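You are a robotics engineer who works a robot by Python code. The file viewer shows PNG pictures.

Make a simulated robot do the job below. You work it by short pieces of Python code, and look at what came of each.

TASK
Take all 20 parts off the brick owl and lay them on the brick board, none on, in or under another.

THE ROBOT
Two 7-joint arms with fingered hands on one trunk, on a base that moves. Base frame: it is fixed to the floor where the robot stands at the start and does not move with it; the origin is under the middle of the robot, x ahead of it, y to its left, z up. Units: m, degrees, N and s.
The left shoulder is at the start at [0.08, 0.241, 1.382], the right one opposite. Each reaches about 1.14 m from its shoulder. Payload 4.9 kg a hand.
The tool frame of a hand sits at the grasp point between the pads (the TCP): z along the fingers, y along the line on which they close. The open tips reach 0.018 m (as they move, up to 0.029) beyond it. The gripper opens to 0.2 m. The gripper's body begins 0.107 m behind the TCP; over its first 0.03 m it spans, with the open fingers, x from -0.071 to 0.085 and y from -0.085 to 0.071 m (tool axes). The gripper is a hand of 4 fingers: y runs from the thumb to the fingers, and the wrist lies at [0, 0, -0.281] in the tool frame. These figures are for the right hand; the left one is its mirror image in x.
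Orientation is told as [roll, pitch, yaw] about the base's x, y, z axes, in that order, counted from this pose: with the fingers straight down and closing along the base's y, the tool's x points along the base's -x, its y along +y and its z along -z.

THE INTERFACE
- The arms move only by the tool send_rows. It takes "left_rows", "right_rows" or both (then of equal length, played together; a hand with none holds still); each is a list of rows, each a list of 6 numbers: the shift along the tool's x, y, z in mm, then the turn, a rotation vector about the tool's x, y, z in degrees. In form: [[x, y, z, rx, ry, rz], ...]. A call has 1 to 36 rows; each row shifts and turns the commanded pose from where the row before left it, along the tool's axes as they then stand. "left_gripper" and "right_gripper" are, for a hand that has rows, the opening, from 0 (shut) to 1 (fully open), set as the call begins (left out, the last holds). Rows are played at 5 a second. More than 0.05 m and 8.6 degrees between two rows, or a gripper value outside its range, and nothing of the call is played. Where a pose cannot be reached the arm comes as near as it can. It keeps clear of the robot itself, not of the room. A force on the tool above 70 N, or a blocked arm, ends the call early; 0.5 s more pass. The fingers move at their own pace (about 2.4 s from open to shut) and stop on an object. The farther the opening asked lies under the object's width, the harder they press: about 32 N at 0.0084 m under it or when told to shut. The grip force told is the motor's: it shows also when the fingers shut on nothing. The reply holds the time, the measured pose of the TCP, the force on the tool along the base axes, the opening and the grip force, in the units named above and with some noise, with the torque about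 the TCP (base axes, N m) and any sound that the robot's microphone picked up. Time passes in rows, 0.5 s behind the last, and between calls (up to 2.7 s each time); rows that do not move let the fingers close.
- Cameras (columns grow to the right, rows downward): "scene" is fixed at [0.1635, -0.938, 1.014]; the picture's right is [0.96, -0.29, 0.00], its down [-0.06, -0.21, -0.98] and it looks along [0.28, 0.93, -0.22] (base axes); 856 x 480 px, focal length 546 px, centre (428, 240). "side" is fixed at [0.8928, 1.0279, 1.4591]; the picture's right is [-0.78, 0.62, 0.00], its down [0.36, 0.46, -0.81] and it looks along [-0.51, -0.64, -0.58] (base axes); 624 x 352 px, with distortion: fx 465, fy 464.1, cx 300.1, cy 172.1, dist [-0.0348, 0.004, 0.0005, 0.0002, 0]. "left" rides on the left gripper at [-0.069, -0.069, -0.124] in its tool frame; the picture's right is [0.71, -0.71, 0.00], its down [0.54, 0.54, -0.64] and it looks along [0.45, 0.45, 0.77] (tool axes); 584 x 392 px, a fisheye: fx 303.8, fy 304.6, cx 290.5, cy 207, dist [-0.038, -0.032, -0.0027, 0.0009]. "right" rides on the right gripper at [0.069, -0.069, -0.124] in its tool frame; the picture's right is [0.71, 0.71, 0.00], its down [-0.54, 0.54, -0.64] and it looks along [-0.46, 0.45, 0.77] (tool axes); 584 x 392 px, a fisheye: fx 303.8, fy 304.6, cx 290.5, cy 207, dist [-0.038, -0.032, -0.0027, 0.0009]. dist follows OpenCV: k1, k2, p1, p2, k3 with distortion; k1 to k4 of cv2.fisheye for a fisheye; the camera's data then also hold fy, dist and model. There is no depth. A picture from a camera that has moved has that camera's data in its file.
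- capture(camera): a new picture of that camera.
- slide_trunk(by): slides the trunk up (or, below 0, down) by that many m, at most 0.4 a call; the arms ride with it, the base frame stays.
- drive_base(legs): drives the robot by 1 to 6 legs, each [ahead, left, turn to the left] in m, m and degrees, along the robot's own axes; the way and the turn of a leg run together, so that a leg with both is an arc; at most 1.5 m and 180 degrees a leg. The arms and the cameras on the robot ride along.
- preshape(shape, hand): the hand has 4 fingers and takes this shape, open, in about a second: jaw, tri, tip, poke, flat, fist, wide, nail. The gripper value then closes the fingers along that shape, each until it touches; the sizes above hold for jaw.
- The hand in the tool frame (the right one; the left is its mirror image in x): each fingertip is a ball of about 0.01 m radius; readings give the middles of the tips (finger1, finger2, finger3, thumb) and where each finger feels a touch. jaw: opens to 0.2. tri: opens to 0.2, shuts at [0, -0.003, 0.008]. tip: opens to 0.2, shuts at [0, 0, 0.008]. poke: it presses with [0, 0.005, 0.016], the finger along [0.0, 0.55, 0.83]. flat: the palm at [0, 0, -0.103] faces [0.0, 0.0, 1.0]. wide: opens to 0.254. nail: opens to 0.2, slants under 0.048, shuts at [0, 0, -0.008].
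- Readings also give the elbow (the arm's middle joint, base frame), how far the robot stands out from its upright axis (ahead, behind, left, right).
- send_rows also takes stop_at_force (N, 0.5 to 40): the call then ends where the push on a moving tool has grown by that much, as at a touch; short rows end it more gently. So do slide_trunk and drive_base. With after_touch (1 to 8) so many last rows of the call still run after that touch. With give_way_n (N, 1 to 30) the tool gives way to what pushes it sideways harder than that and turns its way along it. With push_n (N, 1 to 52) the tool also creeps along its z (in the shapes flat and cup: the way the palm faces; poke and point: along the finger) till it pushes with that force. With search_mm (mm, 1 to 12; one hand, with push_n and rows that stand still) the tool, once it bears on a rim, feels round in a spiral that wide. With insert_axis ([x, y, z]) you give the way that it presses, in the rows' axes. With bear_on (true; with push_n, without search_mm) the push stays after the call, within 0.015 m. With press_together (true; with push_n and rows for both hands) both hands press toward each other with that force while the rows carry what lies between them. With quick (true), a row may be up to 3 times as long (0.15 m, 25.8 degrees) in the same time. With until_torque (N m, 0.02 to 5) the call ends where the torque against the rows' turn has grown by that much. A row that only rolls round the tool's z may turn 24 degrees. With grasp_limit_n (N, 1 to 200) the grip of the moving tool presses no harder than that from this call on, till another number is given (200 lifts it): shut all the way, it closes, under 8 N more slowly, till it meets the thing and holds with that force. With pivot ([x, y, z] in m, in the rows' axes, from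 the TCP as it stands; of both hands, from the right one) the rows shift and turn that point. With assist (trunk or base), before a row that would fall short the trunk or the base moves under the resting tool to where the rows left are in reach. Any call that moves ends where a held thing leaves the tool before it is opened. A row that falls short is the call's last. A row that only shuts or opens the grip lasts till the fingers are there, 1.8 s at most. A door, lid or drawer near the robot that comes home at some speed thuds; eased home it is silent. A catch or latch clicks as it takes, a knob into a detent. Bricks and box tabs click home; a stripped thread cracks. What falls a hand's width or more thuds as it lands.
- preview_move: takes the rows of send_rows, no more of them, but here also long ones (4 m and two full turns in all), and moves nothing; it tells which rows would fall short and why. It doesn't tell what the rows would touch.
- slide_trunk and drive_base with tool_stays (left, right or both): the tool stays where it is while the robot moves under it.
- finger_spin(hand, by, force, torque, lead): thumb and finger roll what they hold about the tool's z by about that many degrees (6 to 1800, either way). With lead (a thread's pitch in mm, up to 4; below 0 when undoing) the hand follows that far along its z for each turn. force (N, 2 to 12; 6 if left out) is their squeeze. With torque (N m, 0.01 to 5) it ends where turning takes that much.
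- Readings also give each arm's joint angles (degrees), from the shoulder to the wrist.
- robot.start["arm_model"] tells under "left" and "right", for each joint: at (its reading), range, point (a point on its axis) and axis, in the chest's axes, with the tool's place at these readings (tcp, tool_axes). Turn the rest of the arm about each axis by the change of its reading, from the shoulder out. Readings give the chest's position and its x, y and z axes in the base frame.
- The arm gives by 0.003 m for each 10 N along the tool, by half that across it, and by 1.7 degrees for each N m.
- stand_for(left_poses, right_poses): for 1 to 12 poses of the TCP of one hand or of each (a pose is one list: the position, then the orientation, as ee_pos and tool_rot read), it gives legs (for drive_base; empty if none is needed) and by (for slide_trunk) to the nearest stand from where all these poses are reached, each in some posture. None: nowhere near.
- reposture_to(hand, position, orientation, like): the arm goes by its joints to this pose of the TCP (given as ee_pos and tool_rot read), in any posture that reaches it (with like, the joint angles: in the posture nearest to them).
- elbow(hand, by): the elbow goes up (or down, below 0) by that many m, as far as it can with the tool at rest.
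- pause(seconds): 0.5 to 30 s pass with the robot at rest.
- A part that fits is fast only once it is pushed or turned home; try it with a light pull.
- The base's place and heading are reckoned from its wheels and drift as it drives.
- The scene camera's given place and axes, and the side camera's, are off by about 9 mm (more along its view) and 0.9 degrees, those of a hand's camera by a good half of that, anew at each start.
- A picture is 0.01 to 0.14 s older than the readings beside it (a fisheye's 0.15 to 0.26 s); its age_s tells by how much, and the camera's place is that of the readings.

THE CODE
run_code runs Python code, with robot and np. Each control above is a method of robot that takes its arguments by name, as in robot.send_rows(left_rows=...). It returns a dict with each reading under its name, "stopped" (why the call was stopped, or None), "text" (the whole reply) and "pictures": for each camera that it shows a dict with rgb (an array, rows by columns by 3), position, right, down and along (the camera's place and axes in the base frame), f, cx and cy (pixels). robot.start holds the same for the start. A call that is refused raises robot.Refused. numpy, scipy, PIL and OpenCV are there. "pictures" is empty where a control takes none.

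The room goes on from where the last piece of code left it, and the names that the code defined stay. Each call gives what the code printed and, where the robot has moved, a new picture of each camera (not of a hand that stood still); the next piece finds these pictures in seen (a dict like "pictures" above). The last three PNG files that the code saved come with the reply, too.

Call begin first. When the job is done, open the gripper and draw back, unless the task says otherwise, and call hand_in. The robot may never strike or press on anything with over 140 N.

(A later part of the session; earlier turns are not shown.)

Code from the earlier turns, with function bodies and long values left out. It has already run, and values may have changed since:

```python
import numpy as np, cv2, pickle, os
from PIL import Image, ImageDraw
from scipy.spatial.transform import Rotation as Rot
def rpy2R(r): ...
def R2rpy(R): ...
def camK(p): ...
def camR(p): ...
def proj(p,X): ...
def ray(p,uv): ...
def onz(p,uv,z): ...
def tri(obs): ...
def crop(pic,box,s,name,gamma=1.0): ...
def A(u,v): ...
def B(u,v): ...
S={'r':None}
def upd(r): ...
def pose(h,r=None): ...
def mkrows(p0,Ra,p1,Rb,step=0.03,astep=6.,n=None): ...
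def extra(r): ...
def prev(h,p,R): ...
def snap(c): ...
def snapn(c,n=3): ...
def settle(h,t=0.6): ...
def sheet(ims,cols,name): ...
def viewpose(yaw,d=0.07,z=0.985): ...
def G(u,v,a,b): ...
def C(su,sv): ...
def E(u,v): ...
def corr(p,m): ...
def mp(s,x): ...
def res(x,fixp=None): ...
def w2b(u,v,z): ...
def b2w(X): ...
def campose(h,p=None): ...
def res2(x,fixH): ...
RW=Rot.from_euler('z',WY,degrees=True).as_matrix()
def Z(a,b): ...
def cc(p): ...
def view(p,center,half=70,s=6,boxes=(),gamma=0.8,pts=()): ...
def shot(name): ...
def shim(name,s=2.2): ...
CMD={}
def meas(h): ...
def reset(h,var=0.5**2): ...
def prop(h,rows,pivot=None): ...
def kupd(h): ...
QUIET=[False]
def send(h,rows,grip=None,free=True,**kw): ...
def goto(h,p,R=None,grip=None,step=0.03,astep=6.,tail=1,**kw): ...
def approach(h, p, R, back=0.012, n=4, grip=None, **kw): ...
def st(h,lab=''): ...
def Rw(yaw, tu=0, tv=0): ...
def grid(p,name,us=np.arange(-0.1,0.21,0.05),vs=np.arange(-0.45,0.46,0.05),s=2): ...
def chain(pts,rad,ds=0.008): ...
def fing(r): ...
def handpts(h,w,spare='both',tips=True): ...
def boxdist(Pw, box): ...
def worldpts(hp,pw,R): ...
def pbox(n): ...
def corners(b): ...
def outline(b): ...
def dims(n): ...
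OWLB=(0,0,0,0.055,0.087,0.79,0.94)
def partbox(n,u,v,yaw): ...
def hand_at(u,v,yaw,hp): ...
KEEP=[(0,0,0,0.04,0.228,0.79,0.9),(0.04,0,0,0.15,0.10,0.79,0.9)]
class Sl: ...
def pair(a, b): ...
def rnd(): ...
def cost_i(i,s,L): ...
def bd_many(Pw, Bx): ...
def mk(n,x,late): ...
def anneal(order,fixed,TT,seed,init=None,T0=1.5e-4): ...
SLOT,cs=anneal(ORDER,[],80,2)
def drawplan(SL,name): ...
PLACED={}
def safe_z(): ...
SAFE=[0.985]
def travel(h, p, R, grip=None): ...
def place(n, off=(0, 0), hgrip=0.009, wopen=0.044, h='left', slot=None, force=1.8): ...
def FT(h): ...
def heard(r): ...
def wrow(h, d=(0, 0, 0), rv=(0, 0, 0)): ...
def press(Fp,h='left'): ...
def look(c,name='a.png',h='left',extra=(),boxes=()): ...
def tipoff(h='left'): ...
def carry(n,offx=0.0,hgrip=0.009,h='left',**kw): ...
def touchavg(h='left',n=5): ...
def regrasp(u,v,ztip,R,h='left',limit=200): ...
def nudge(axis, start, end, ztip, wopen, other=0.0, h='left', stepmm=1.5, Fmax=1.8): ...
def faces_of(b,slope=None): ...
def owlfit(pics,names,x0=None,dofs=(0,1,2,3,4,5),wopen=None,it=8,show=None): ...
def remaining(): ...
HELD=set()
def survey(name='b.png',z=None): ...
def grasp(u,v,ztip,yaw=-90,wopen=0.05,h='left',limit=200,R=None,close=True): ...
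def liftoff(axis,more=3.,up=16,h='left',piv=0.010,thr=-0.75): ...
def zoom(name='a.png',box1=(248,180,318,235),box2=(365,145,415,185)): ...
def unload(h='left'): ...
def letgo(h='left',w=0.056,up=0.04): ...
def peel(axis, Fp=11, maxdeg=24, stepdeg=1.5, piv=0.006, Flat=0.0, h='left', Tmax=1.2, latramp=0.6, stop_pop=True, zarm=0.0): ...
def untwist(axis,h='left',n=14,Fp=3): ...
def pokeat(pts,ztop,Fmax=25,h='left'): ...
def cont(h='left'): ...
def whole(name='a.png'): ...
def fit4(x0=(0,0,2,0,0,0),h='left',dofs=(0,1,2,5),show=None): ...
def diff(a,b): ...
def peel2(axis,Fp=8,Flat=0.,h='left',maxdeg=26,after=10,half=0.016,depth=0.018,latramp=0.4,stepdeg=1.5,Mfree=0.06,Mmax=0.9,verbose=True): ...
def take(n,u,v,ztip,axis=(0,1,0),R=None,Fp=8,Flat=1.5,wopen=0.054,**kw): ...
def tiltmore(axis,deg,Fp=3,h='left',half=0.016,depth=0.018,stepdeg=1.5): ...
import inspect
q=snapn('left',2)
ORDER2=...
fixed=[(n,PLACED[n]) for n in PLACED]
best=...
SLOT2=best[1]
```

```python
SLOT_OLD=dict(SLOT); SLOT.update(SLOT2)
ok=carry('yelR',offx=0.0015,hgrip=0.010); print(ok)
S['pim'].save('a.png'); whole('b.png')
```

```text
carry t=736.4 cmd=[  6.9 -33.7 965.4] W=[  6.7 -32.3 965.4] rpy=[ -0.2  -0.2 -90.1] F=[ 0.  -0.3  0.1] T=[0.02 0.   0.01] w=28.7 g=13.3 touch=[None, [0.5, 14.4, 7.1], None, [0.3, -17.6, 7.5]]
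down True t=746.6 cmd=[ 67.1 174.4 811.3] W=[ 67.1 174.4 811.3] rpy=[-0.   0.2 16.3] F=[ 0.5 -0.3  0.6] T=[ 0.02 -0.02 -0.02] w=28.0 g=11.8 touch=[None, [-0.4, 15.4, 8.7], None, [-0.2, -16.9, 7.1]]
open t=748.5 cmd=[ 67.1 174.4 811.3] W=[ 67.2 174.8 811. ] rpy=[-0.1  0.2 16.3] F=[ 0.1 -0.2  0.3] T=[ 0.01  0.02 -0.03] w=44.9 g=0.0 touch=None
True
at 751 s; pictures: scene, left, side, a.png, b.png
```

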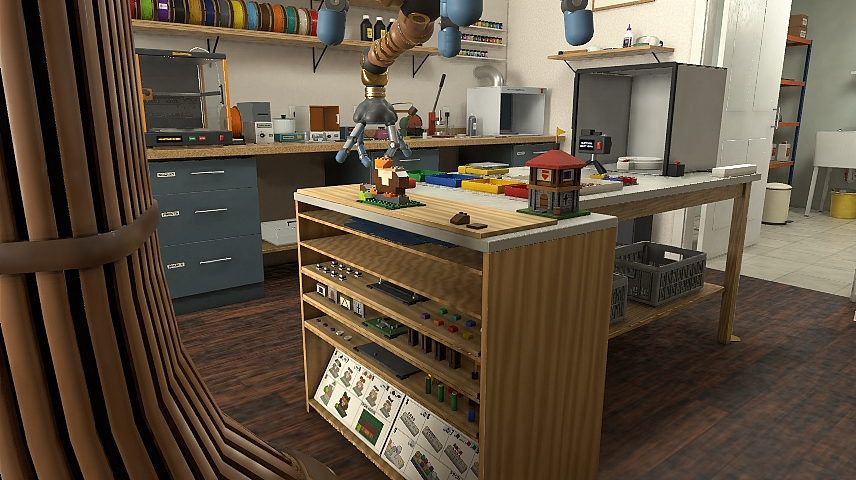

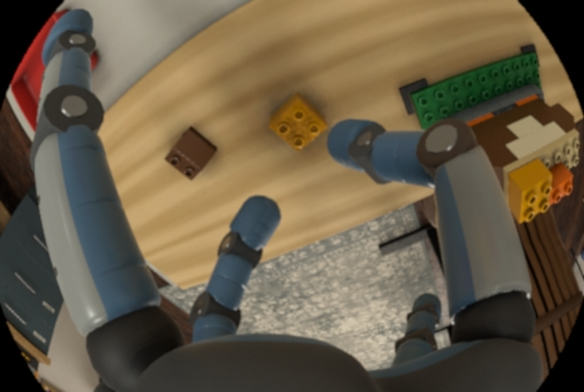

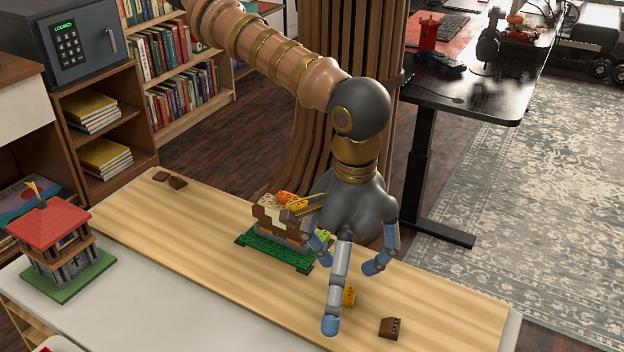

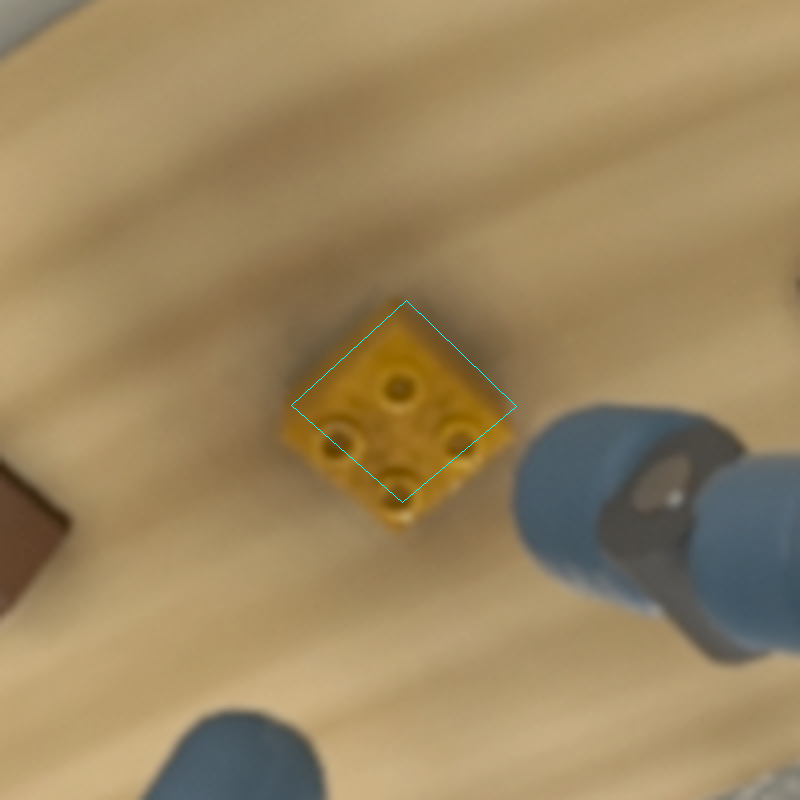

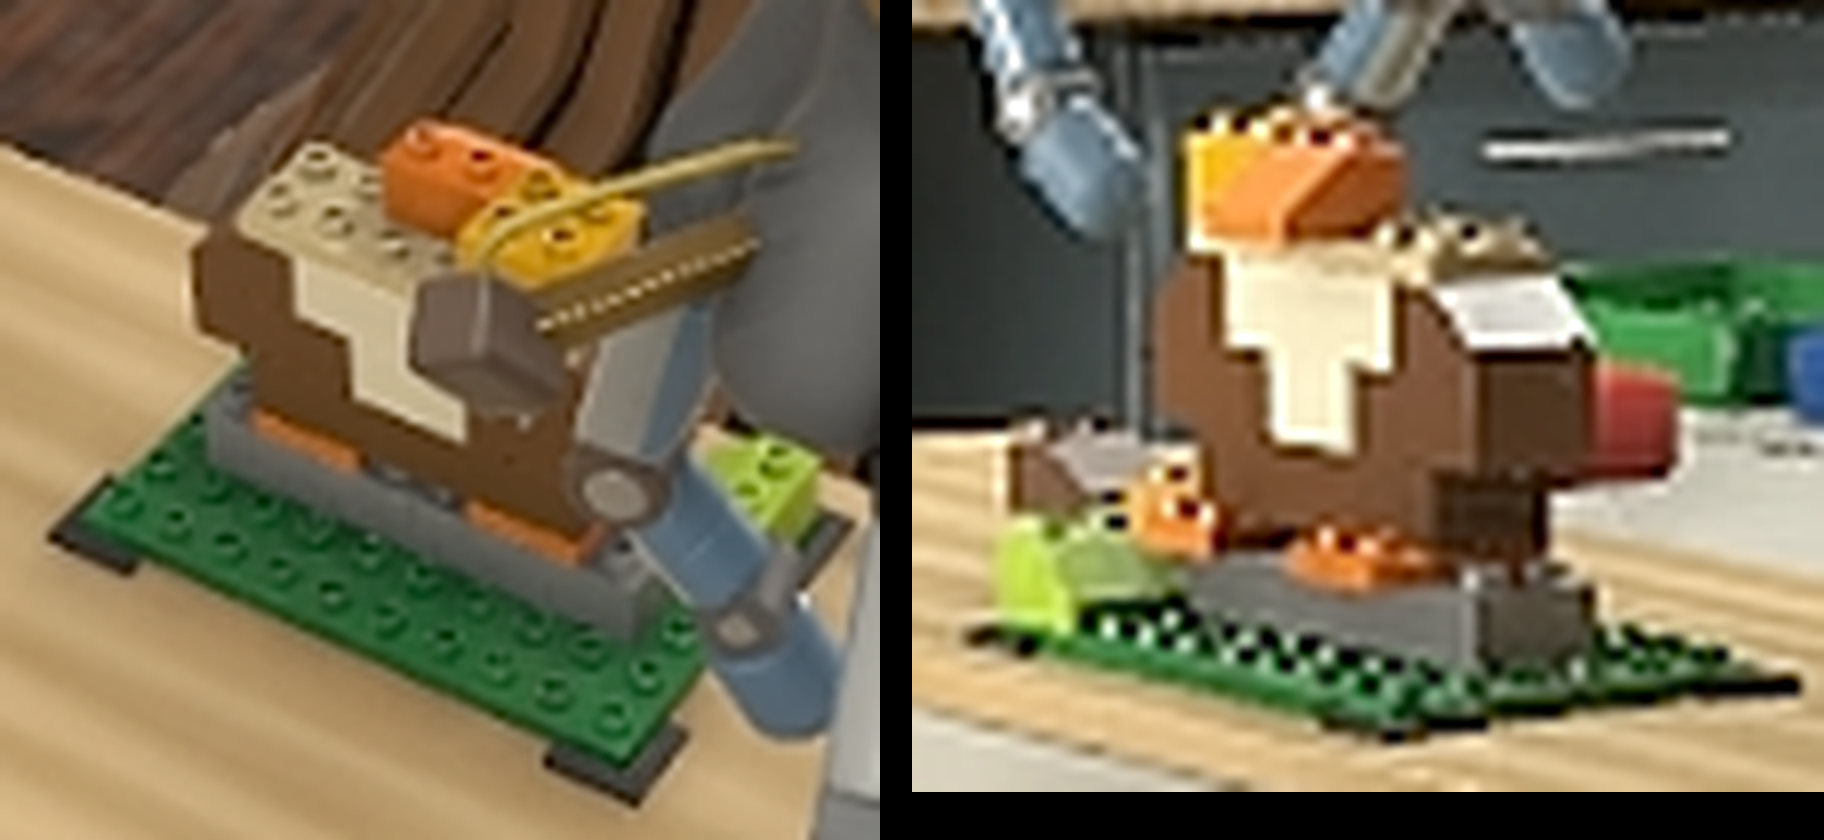

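```python
def tilt_now(h='left'):
    z=RW.T@CMD[h]['R'][:,2]; return np.degrees(np.arccos(-z[2]))
def take2(n,u,v,ztip,axis=(0,1,0),R=None,Fp=8,Flat=1.5,wopen=0.054,total=24,Fm=3,**kw):
    if not grasp(u,v,ztip,R=R,wopen=wopen): return False
    R0_=CMD['left']['R'].copy()
    press(Fp-1)
    if not peel2(axis,Fp=Fp,Flat=Flat,**kw): print('not free'); return False
    a=np.degrees(Rot.from_matrix(R0_.T@CMD['left']['R']).magnitude())
    if total-a>0.7: tiltmore(axis,total-a,Fp=Fm)
    return liftoff(axis,more=0,up=24)
ok=take2('yelL',0,0.033,Z(4,2)+0.010)
print(ok); whole('b.png')
```

```text
at t=761.4 cmd=[ -0.   33.2 905.7] W=[ -0.1  34.5 906.4] rpy=[  0.2   0.1 -90.1] F=[ 0.1 -0.4  0.1] T=[-0.02 -0.02  0.  ] w=53.0 g=0.0 touch=None
shut t=763.7 cmd=[ -0.   33.2 905.7] W=[ -0.1  34.3 906. ] rpy=[  0.2   0.1 -90.1] F=[-0.  -0.   0.2] T=[ 0.01 -0.05 -0.02] w=26.9 g=32.1 touch=[None, [-0.3, 16.8, 8.3], None, [-0.1, -15.0, 6.4]]
pressed t=765.9 cmd=[ -0.   33.2 900.6] W=[ -0.4  34.1 904.3] rpy=[  0.3   0.2 -90.2] F=[-0.1  1.2  7.4] T=[-0.02 -0.02 -0.02] w=27.2 g=31.9 touch=[None, [-0.6, 16.7, 6.6], None, [0.1, -15.8, 6.9]]
   a=1.5 Fl=-0.3 Fz=5.9 M=-0.04 w=27.2 z=904.0 click
   a=3.0 Fl=-0.3 Fz=7.2 M=-0.02 w=27.5 z=903.6 
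   a=4.5 Fl=1.9 Fz=6.6 M=0.05 w=27.9 z=903.4 
   a=6.0 Fl=0.0 Fz=7.2 M=0.08 w=27.9 z=903.6 
   a=7.5 Fl=2.0 Fz=7.5 M=0.11 w=27.9 z=903.8 
   a=9.0 Fl=2.4 Fz=7.7 M=0.10 w=28.2 z=904.1 pop
   a=10.5 Fl=1.5 Fz=8.0 M=0.07 w=28.0 z=904.4 
   a=12.0 Fl=1.5 Fz=8.4 M=0.12 w=27.9 z=904.1 
   a=13.5 Fl=2.7 Fz=7.8 M=0.11 w=28.0 z=904.1 
   a=15.0 Fl=1.9 Fz=8.7 M=0.04 w=28.7 z=905.0 
   a=16.5 Fl=1.4 Fz=8.8 M=-0.01 w=28.7 z=904.9 
  more [(0.6, 8.6, 0.13, ''), (0.4, 6.9, 0.09, ''), (0.1, 5.5, 0.16, ''), (0.3, 5.4, 0.08, ''), (0.6, 4.0, 0.04, '')]
  lift Fz [2.1, 2.1, -0.1, 0.3, 0.2, 0.2, 0.0, -0.0, 0.1]
lifted t=787.6 cmd=[  7.   33.6 918.2] W=[  7.3  34.4 918.4] rpy=[-23.9  -0.2 -90.1] F=[ 0.2 -0.1  0.1] T=[-0.01 -0.01 -0.03] w=27.5 g=31.9 touch=[None, [-0.6, 16.9, 8.2], None, [-0.4, -14.5, 7.9]]
True
at 788 s; pictures: scene, left, side, b.png
```

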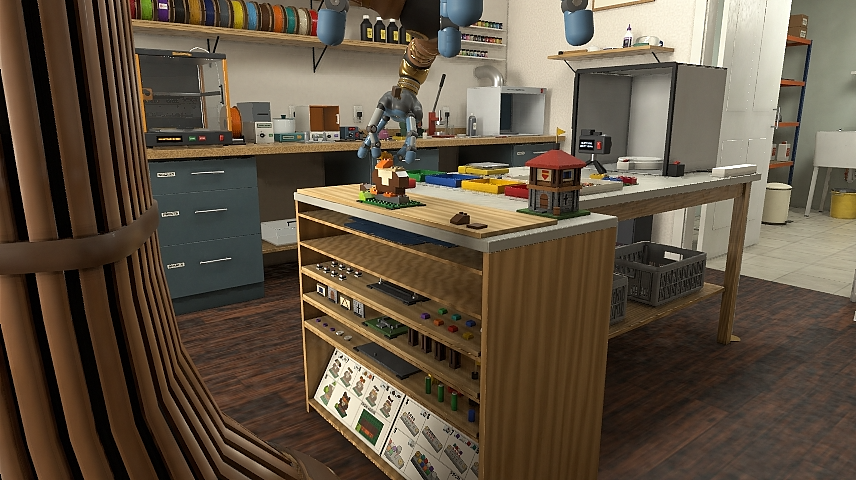

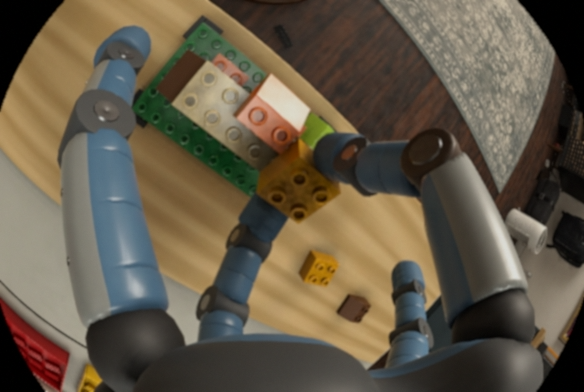

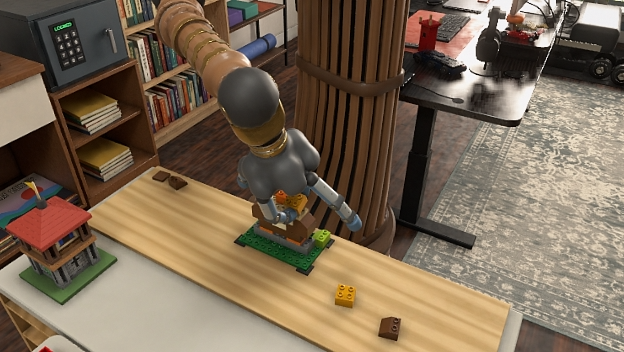

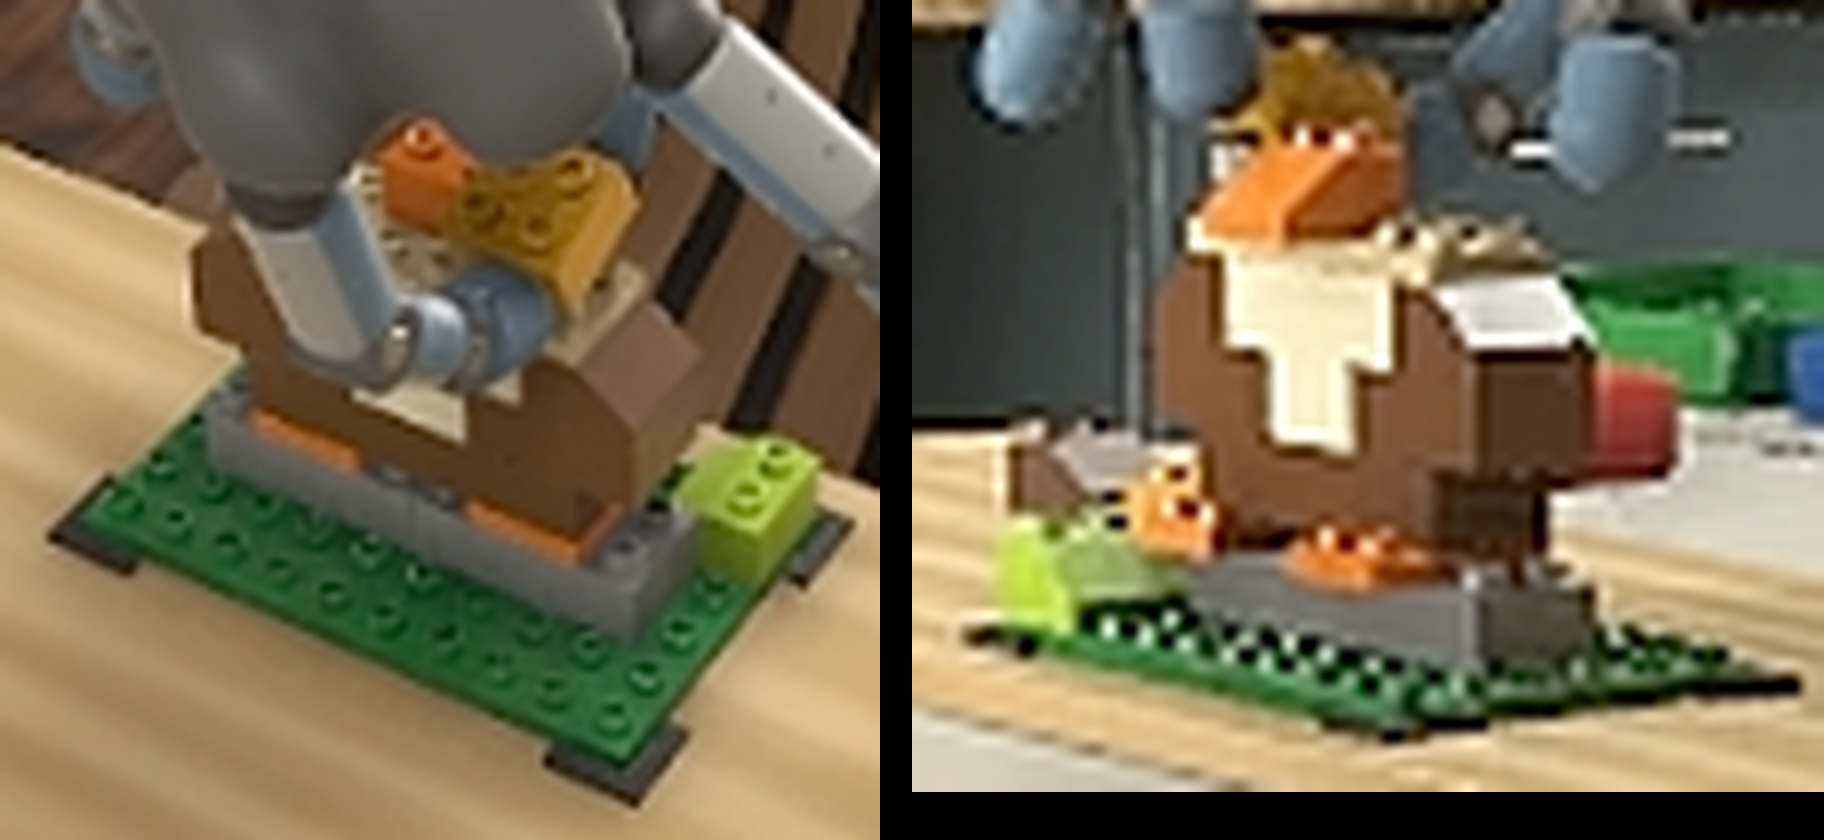

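```python
ok=carry('yelL',offx=0.0,hgrip=0.010); print(ok)
S['pim'].resize((500,500)).save('a.png')
```

```text
carry t=791.1 cmd=[  6.2  33.7 965.7] W=[  5.7  33.  965.3] rpy=[  0.1  -0.1 -90.2] F=[-0.1 -0.1  0. ] T=[0.03 0.04 0.01] w=27.2 g=13.2 touch=[None, [0.3, 14.6, 8.0], None, [-0.3, -16.6, 8.6]]
down True t=799.8 cmd=[122.7 213.3 811.6] W=[122.7 213.3 811.6] rpy=[  0.2   0.2 -94.7] F=[ 0.6 -0.   1.5] T=[-0.01  0.03  0.02] w=26.9 g=11.7 touch=[None, [0.5, 15.7, 8.1], None, [-0.3, -16.8, 7.9]]
open t=801.7 cmd=[122.7 213.3 811.6] W=[122.8 213.4 811.3] rpy=[  0.2   0.2 -94.7] F=[0.1 0.1 0.7] T=[ 0.01  0.01 -0.01] w=46.7 g=7.9 touch=None
True
at 805 s; pictures: scene, left, side, a.png
```

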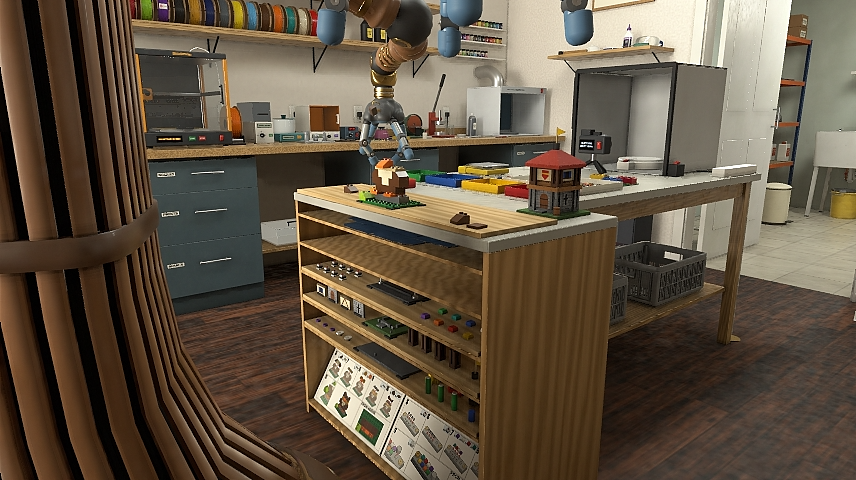

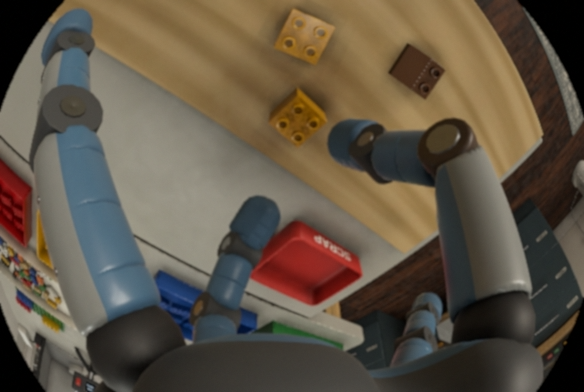

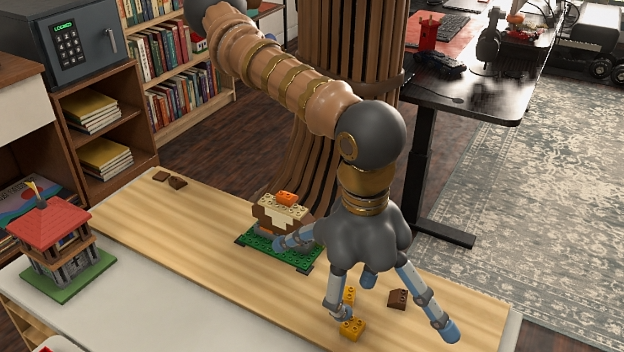

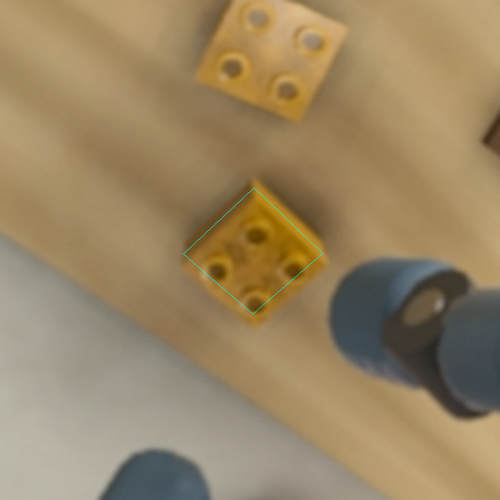

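```python
SAFE[0]=0.955
ok=grasp(-0.011,0.0005,Z(4,2)+0.0145,yaw=0,wopen=0.052)
look((-0.01,0,0.905))
```

```text
EXTRA: ["stopped in row 2 (left hand): the force on the tool changed by as much as was asked; the commanded pose now lies on the row's line, as far along as the tool got"]
touched on the way t=815.4 cmd=[-10.3   0.1 911.6] W=[-10.3   0.1 911.6] rpy=[-0.1 -0.   0.1] F=[-0.5  0.1  0.2] T=[-0.04  0.01 -0.01] w=51.4 g=0.0 touch=[None, None, None, [-0.8, -38.1, 18.7]]
at 816 s; pictures: scene, left, side, a.png
```

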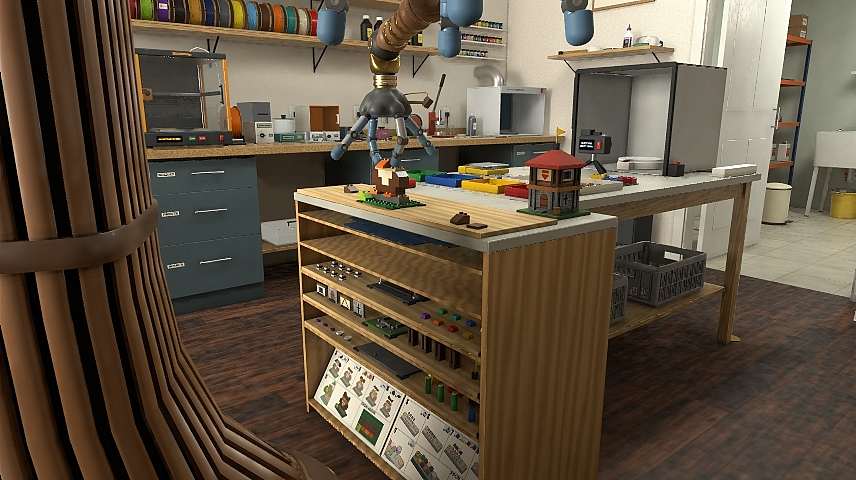

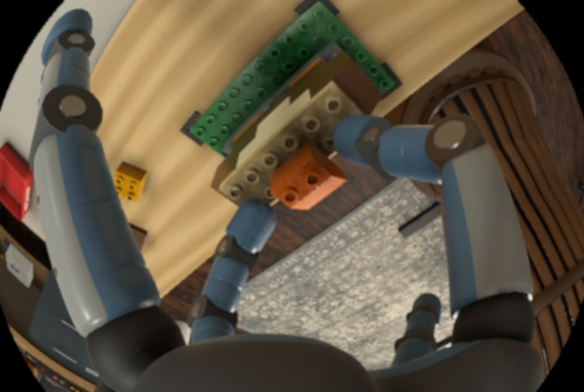

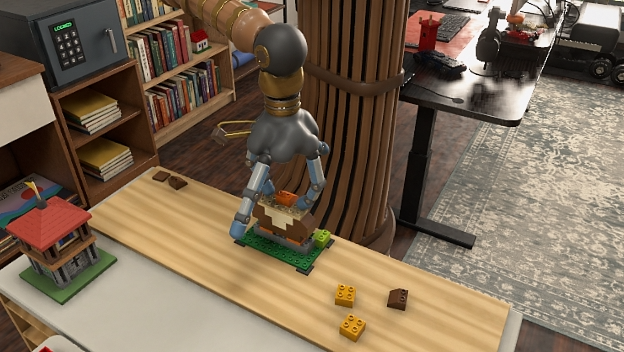

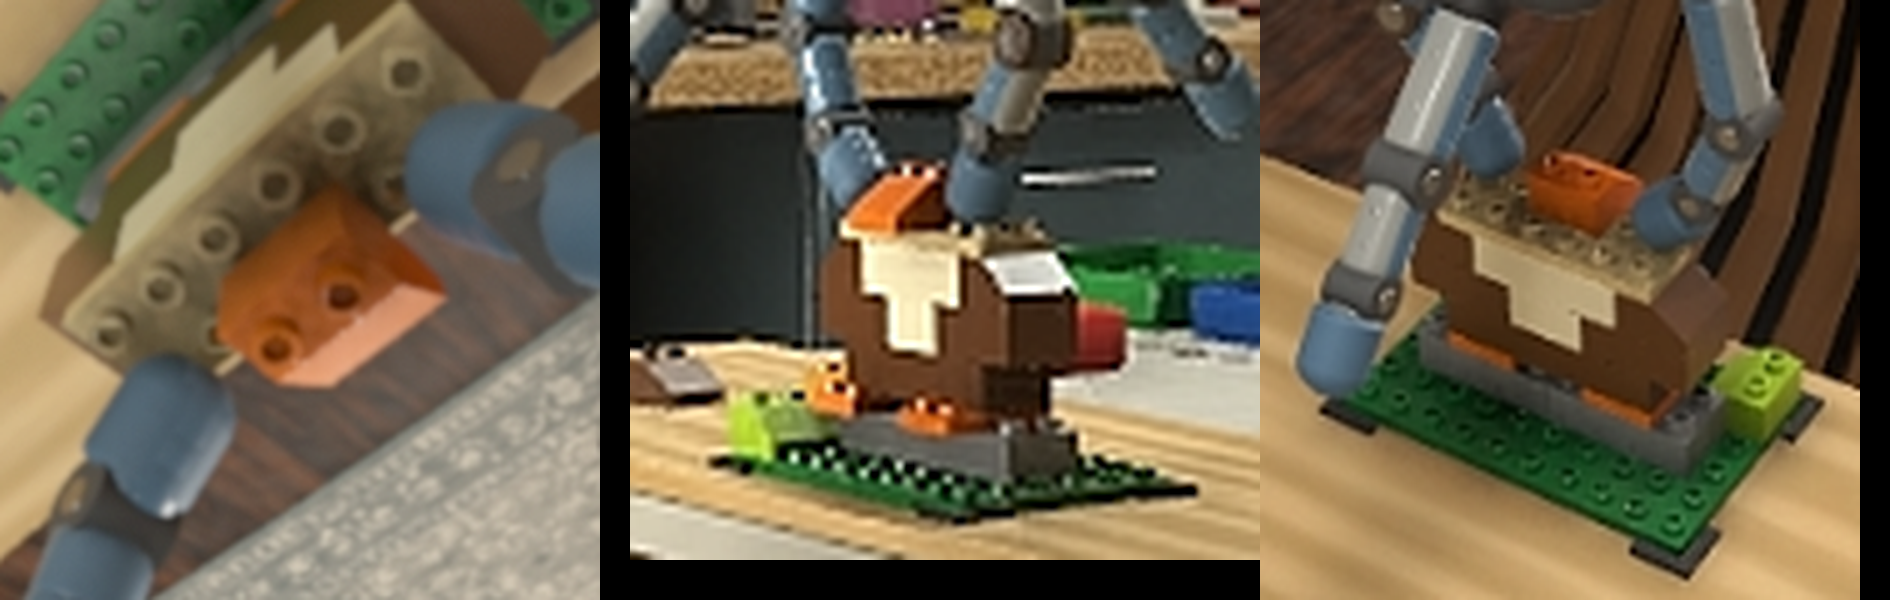

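```python
goto('left',w2b(-0.011,0.0005,0.9128),Rw(0))
send('left',[[0]*6]*3,grip=0.0,grasp_limit_n=200,free=False); st('left','shut')
press(4)
d=peel2((1,0,0),Fp=5,Flat=0.5,Mfree=0.03,depth=0.022,latramp=0.2,after=9)
print(d,tilt_now()); st('left')
look((-0.01,0,0.905))
```

```text
shut t=818.5 cmd=[-11.2   0.1 912.9] W=[-11.5   0.2 911.8] rpy=[-0.   0.   0.2] F=[0.2 0.3 0.1] T=[ 0.04 -0.01  0.01] w=28.5 g=31.6 touch=[None, [-0.7, 16.4, 6.7], None, [0.3, -15.6, 7.1]]
pressed t=820.7 cmd=[-11.2   0.1 909. ] W=[-11.7  -0.5 910.9] rpy=[-0.1 -0.1  0.1] F=[ 0.5 -2.7  5.3] T=[-0.02  0.01 -0.01] w=28.7 g=31.8 touch=[None, [-0.1, 14.2, 6.9], None, [-0.2, -16.2, 7.8]]
   a=1.5 Fl=2.4 Fz=5.6 M=0.03 w=29.0 z=910.9 
   a=3.0 Fl=1.6 Fz=4.8 M=0.10 w=28.9 z=911.1 
   a=4.5 Fl=1.7 Fz=4.3 M=0.15 w=29.0 z=911.4 pop
   a=6.0 Fl=2.2 Fz=6.8 M=0.18 w=29.0 z=911.1 
   a=7.5 Fl=1.0 Fz=4.6 M=0.17 w=28.9 z=912.0 
   a=9.0 Fl=2.0 Fz=5.1 M=0.12 w=29.2 z=914.1 
   a=10.5 Fl=0.6 Fz=6.6 M=0.09 w=29.2 z=914.4 
   a=12.0 Fl=1.2 Fz=6.5 M=0.07 w=29.2 z=914.3 
   a=13.5 Fl=0.7 Fz=5.5 M=0.02 w=29.2 z=914.9 
False 13.458618874027648
 t=827.4 cmd=[-11.1  -5.2 912.2] W=[-11.4  -4.6 914.9] rpy=[13.2 -0.2  0.2] F=[ 0.3 -0.7  5.5] T=[-0.13 -0.03  0.01] w=29.2 g=32.4 touch=[None, [-0.4, 16.0, 7.1], None, [0.3, -17.1, 8.0]]
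at 828 s; pictures: scene, left, side, a.png
```

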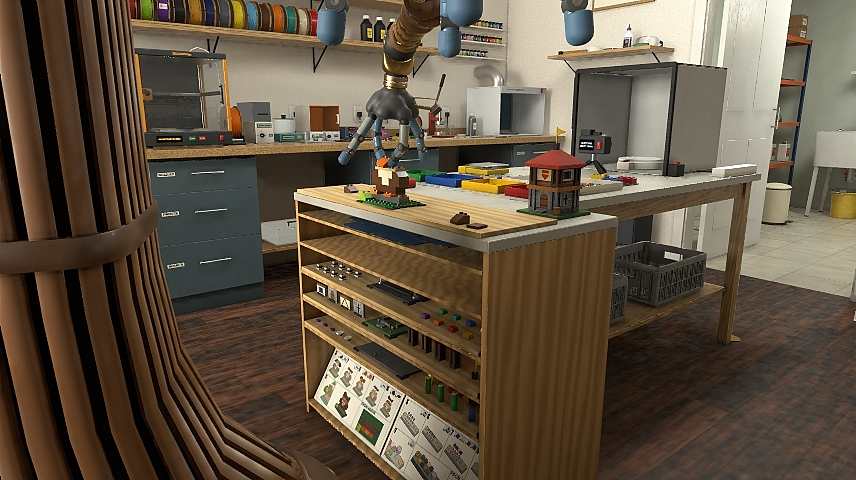

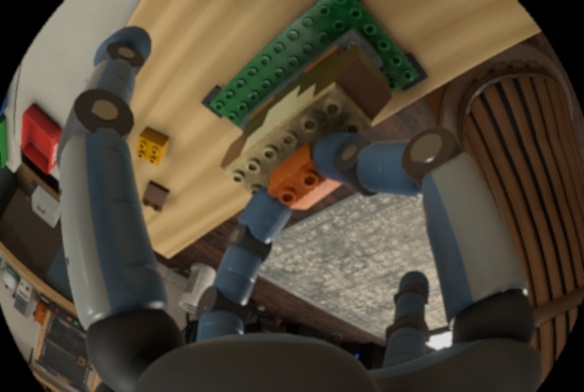

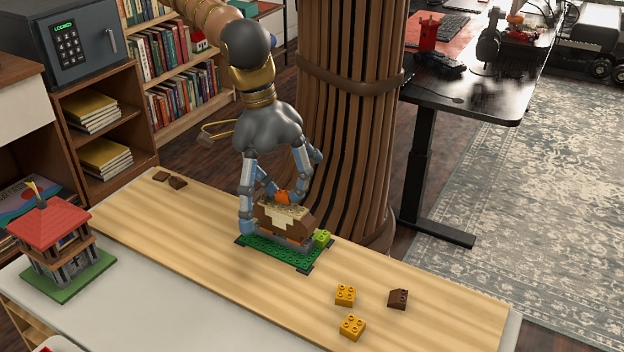

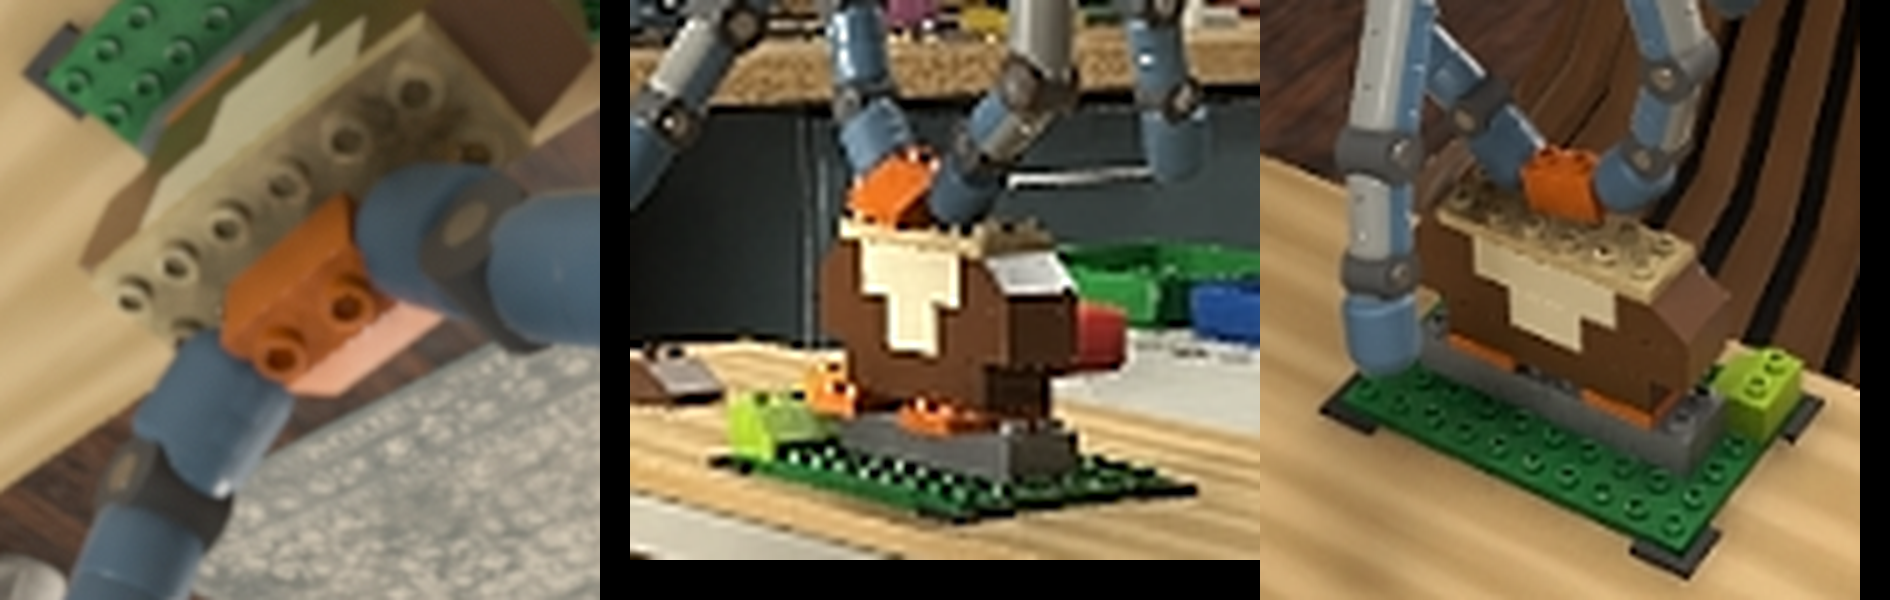

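```python
tiltmore((1,0,0),4.5,Fp=3,half=0.026,depth=0.02)
ok=liftoff((1,0,0),more=0,up=24)
if ok:
    # beak middle is at u=-0.016, the pinch at u=-0.011; tool x = -u
    ok=carry('beak',offx=0.005,hgrip=0.0145); print(ok); S['pim'].resize((500,500)).save('a.png')
whole('b.png')
```

```text
more [(1.4, 6.0, 0.17, ''), (1.1, 3.3, 0.07, ''), (1.0, 4.0, 0.14, '')]
  lift Fz [2.1, 0.4, 0.0, -0.0, -0.1, -0.0, 0.0, -0.2]
lifted t=839.6 cmd=[-11.2  -7.8 926.3] W=[-10.2  -5.8 925.9] rpy=[17.9 -0.1 -0.2] F=[-0.2  0.2 -0.2] T=[ 0.03 -0.01 -0.01] w=28.3 g=32.2 touch=[None, [-0.7, 14.1, 7.0], None, [0.7, -18.5, 6.9]]
carry t=842.7 cmd=[-11.5  -6.9 954.6] W=[-11.5  -7.2 954.7] rpy=[ 0.3  0.1 -0.1] F=[ 0.   0.2 -0. ] T=[-0.02  0.02 -0.01] w=27.7 g=11.8 touch=[None, [0.5, 15.4, 7.8], None, [0.3, -16.0, 6.7]]
down True t=852.2 cmd=[ -26.6 -260.9  815.5] W=[ -26.6 -260.9  815.5] rpy=[  0.   -0.1 -59.5] F=[ 0.8  1.3 -0.4] T=[ 0.04 -0.04  0.01] w=28.7 g=11.8 touch=[None, [0.7, 15.1, 7.9], None, [0.0, -17.0, 7.0]]
open t=853.7 cmd=[ -26.6 -260.9  815.5] W=[ -26.6 -261.1  815.3] rpy=[  0.   -0.1 -59.5] F=[0.  0.2 0.3] T=[-0.03 -0.01 -0.01] w=43.6 g=0.1 touch=None
True
at 856 s; pictures: scene, left, side, a.png, b.png
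```

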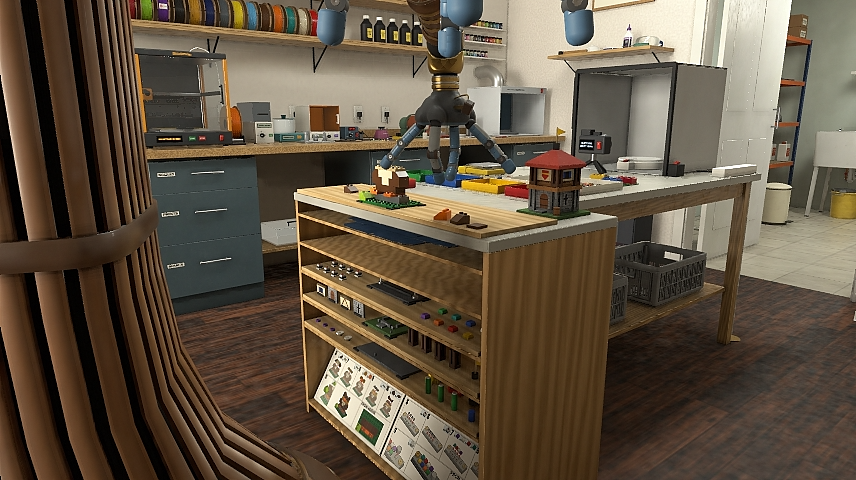

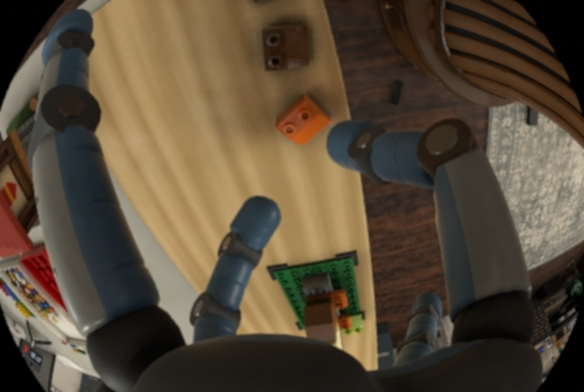

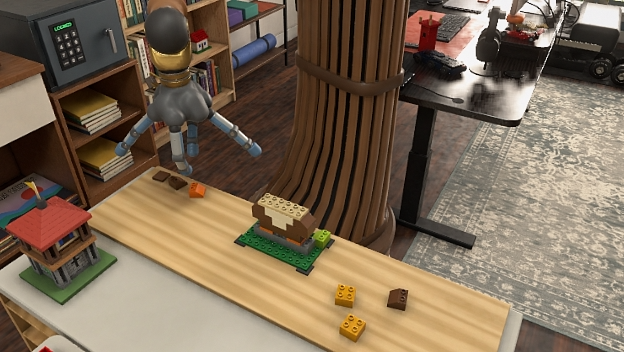

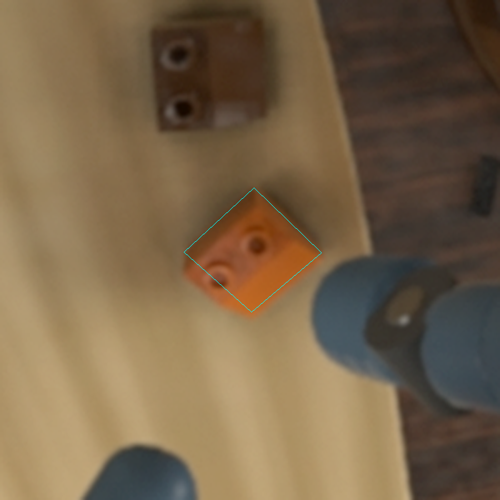

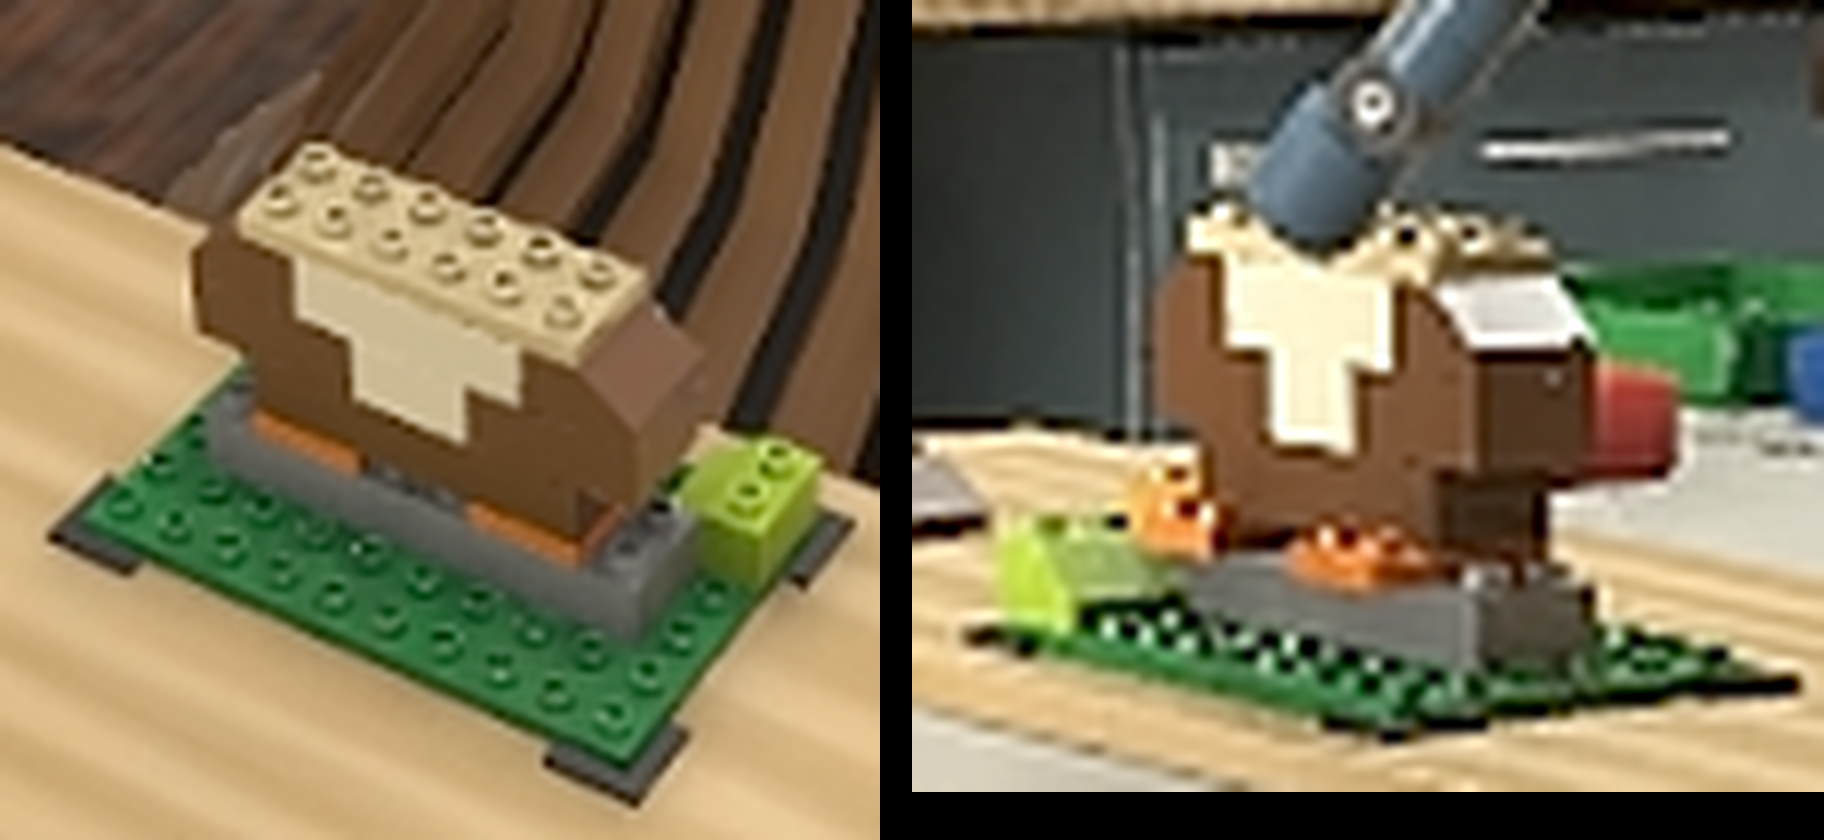

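```python
goto('left',np.r_[CMD['left']['p'][:2],0.97],step=0.03)
goto('left',w2b(0.02,0.06,0.99),Rw(-90),step=0.035)
r=upd(robot.preshape(shape='poke',hand='right')); r=settle('right',1.5)
print(r['text'])
q=snapn('right',2); Image.fromarray(q['rgb']).resize((1168,784),Image.LANCZOS).save('a.png')
```

```text
time_s: 863.2
left_ee_pos: [0.4907, 0.5307, 0.9904]
left_tool_rot: [-0.2, 0.1, -69.4]
left_contact_force: [0.0, -0.9, -0.3]
left_mean force: [-0.16, 0.18, 0.2]
left_wrist_torque: [-0.01, -0.01, -0.03]
left_grip_width: 0.0436
left_grasp_force: 0.1
left_shape: tip
left_fingertips: [[-0.1459, -0.0006, -0.0125], [-0.0003, 0.031, 0.0083], [0.1451, -0.0009, -0.0134], [0.0, -0.0305, 0.0079]]
left_joint angles: [-21.9, 76.4, 96.3, 118.3, -75.2, -91.0, -76.6]
left_elbow: [0.4971, 0.1191, 1.2732]
right_ee_pos: [0.3405, -0.4431, 1.1002]
right_tool_rot: [0.1, -0.1, 73.2]
right_contact_force: [-0.6, 0.8, 0.1]
right_mean force: [0.15, 0.04, -0.14]
right_wrist_torque: [0.01, 0.01, 0.0]
right_grip_width: 0.0002
right_grasp_force: 0.1
right_shape: poke
right_fingertips: [[0.0338, 0.0001, -0.0386], [0.0003, 0.0339, -0.0393], [-0.0344, 0.0002, -0.039], [0.0, -0.001, 0.0076]]
right_joint angles: [104.9, 105.5, -96.8, 146.8, 92.9, -73.3, -122.7]
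right_elbow: [0.008, -0.6679, 1.4972]
trunk travel left (down, up): [-0.402, 0.438]
robot x, y, heading: [0.0017, 0.0004, 0.3]
stands out: [0.589, 0.3, 0.683, 0.759]
chest position: [0.0041, -0.0015, 1.383]
chest axes: [[1.0, 0.0, -0.0031], [0.0, 1.0, 0.0014], [0.0031, -0.0014, 1.0]]
at 863 s; pictures: scene, right, left, side, a.png
```

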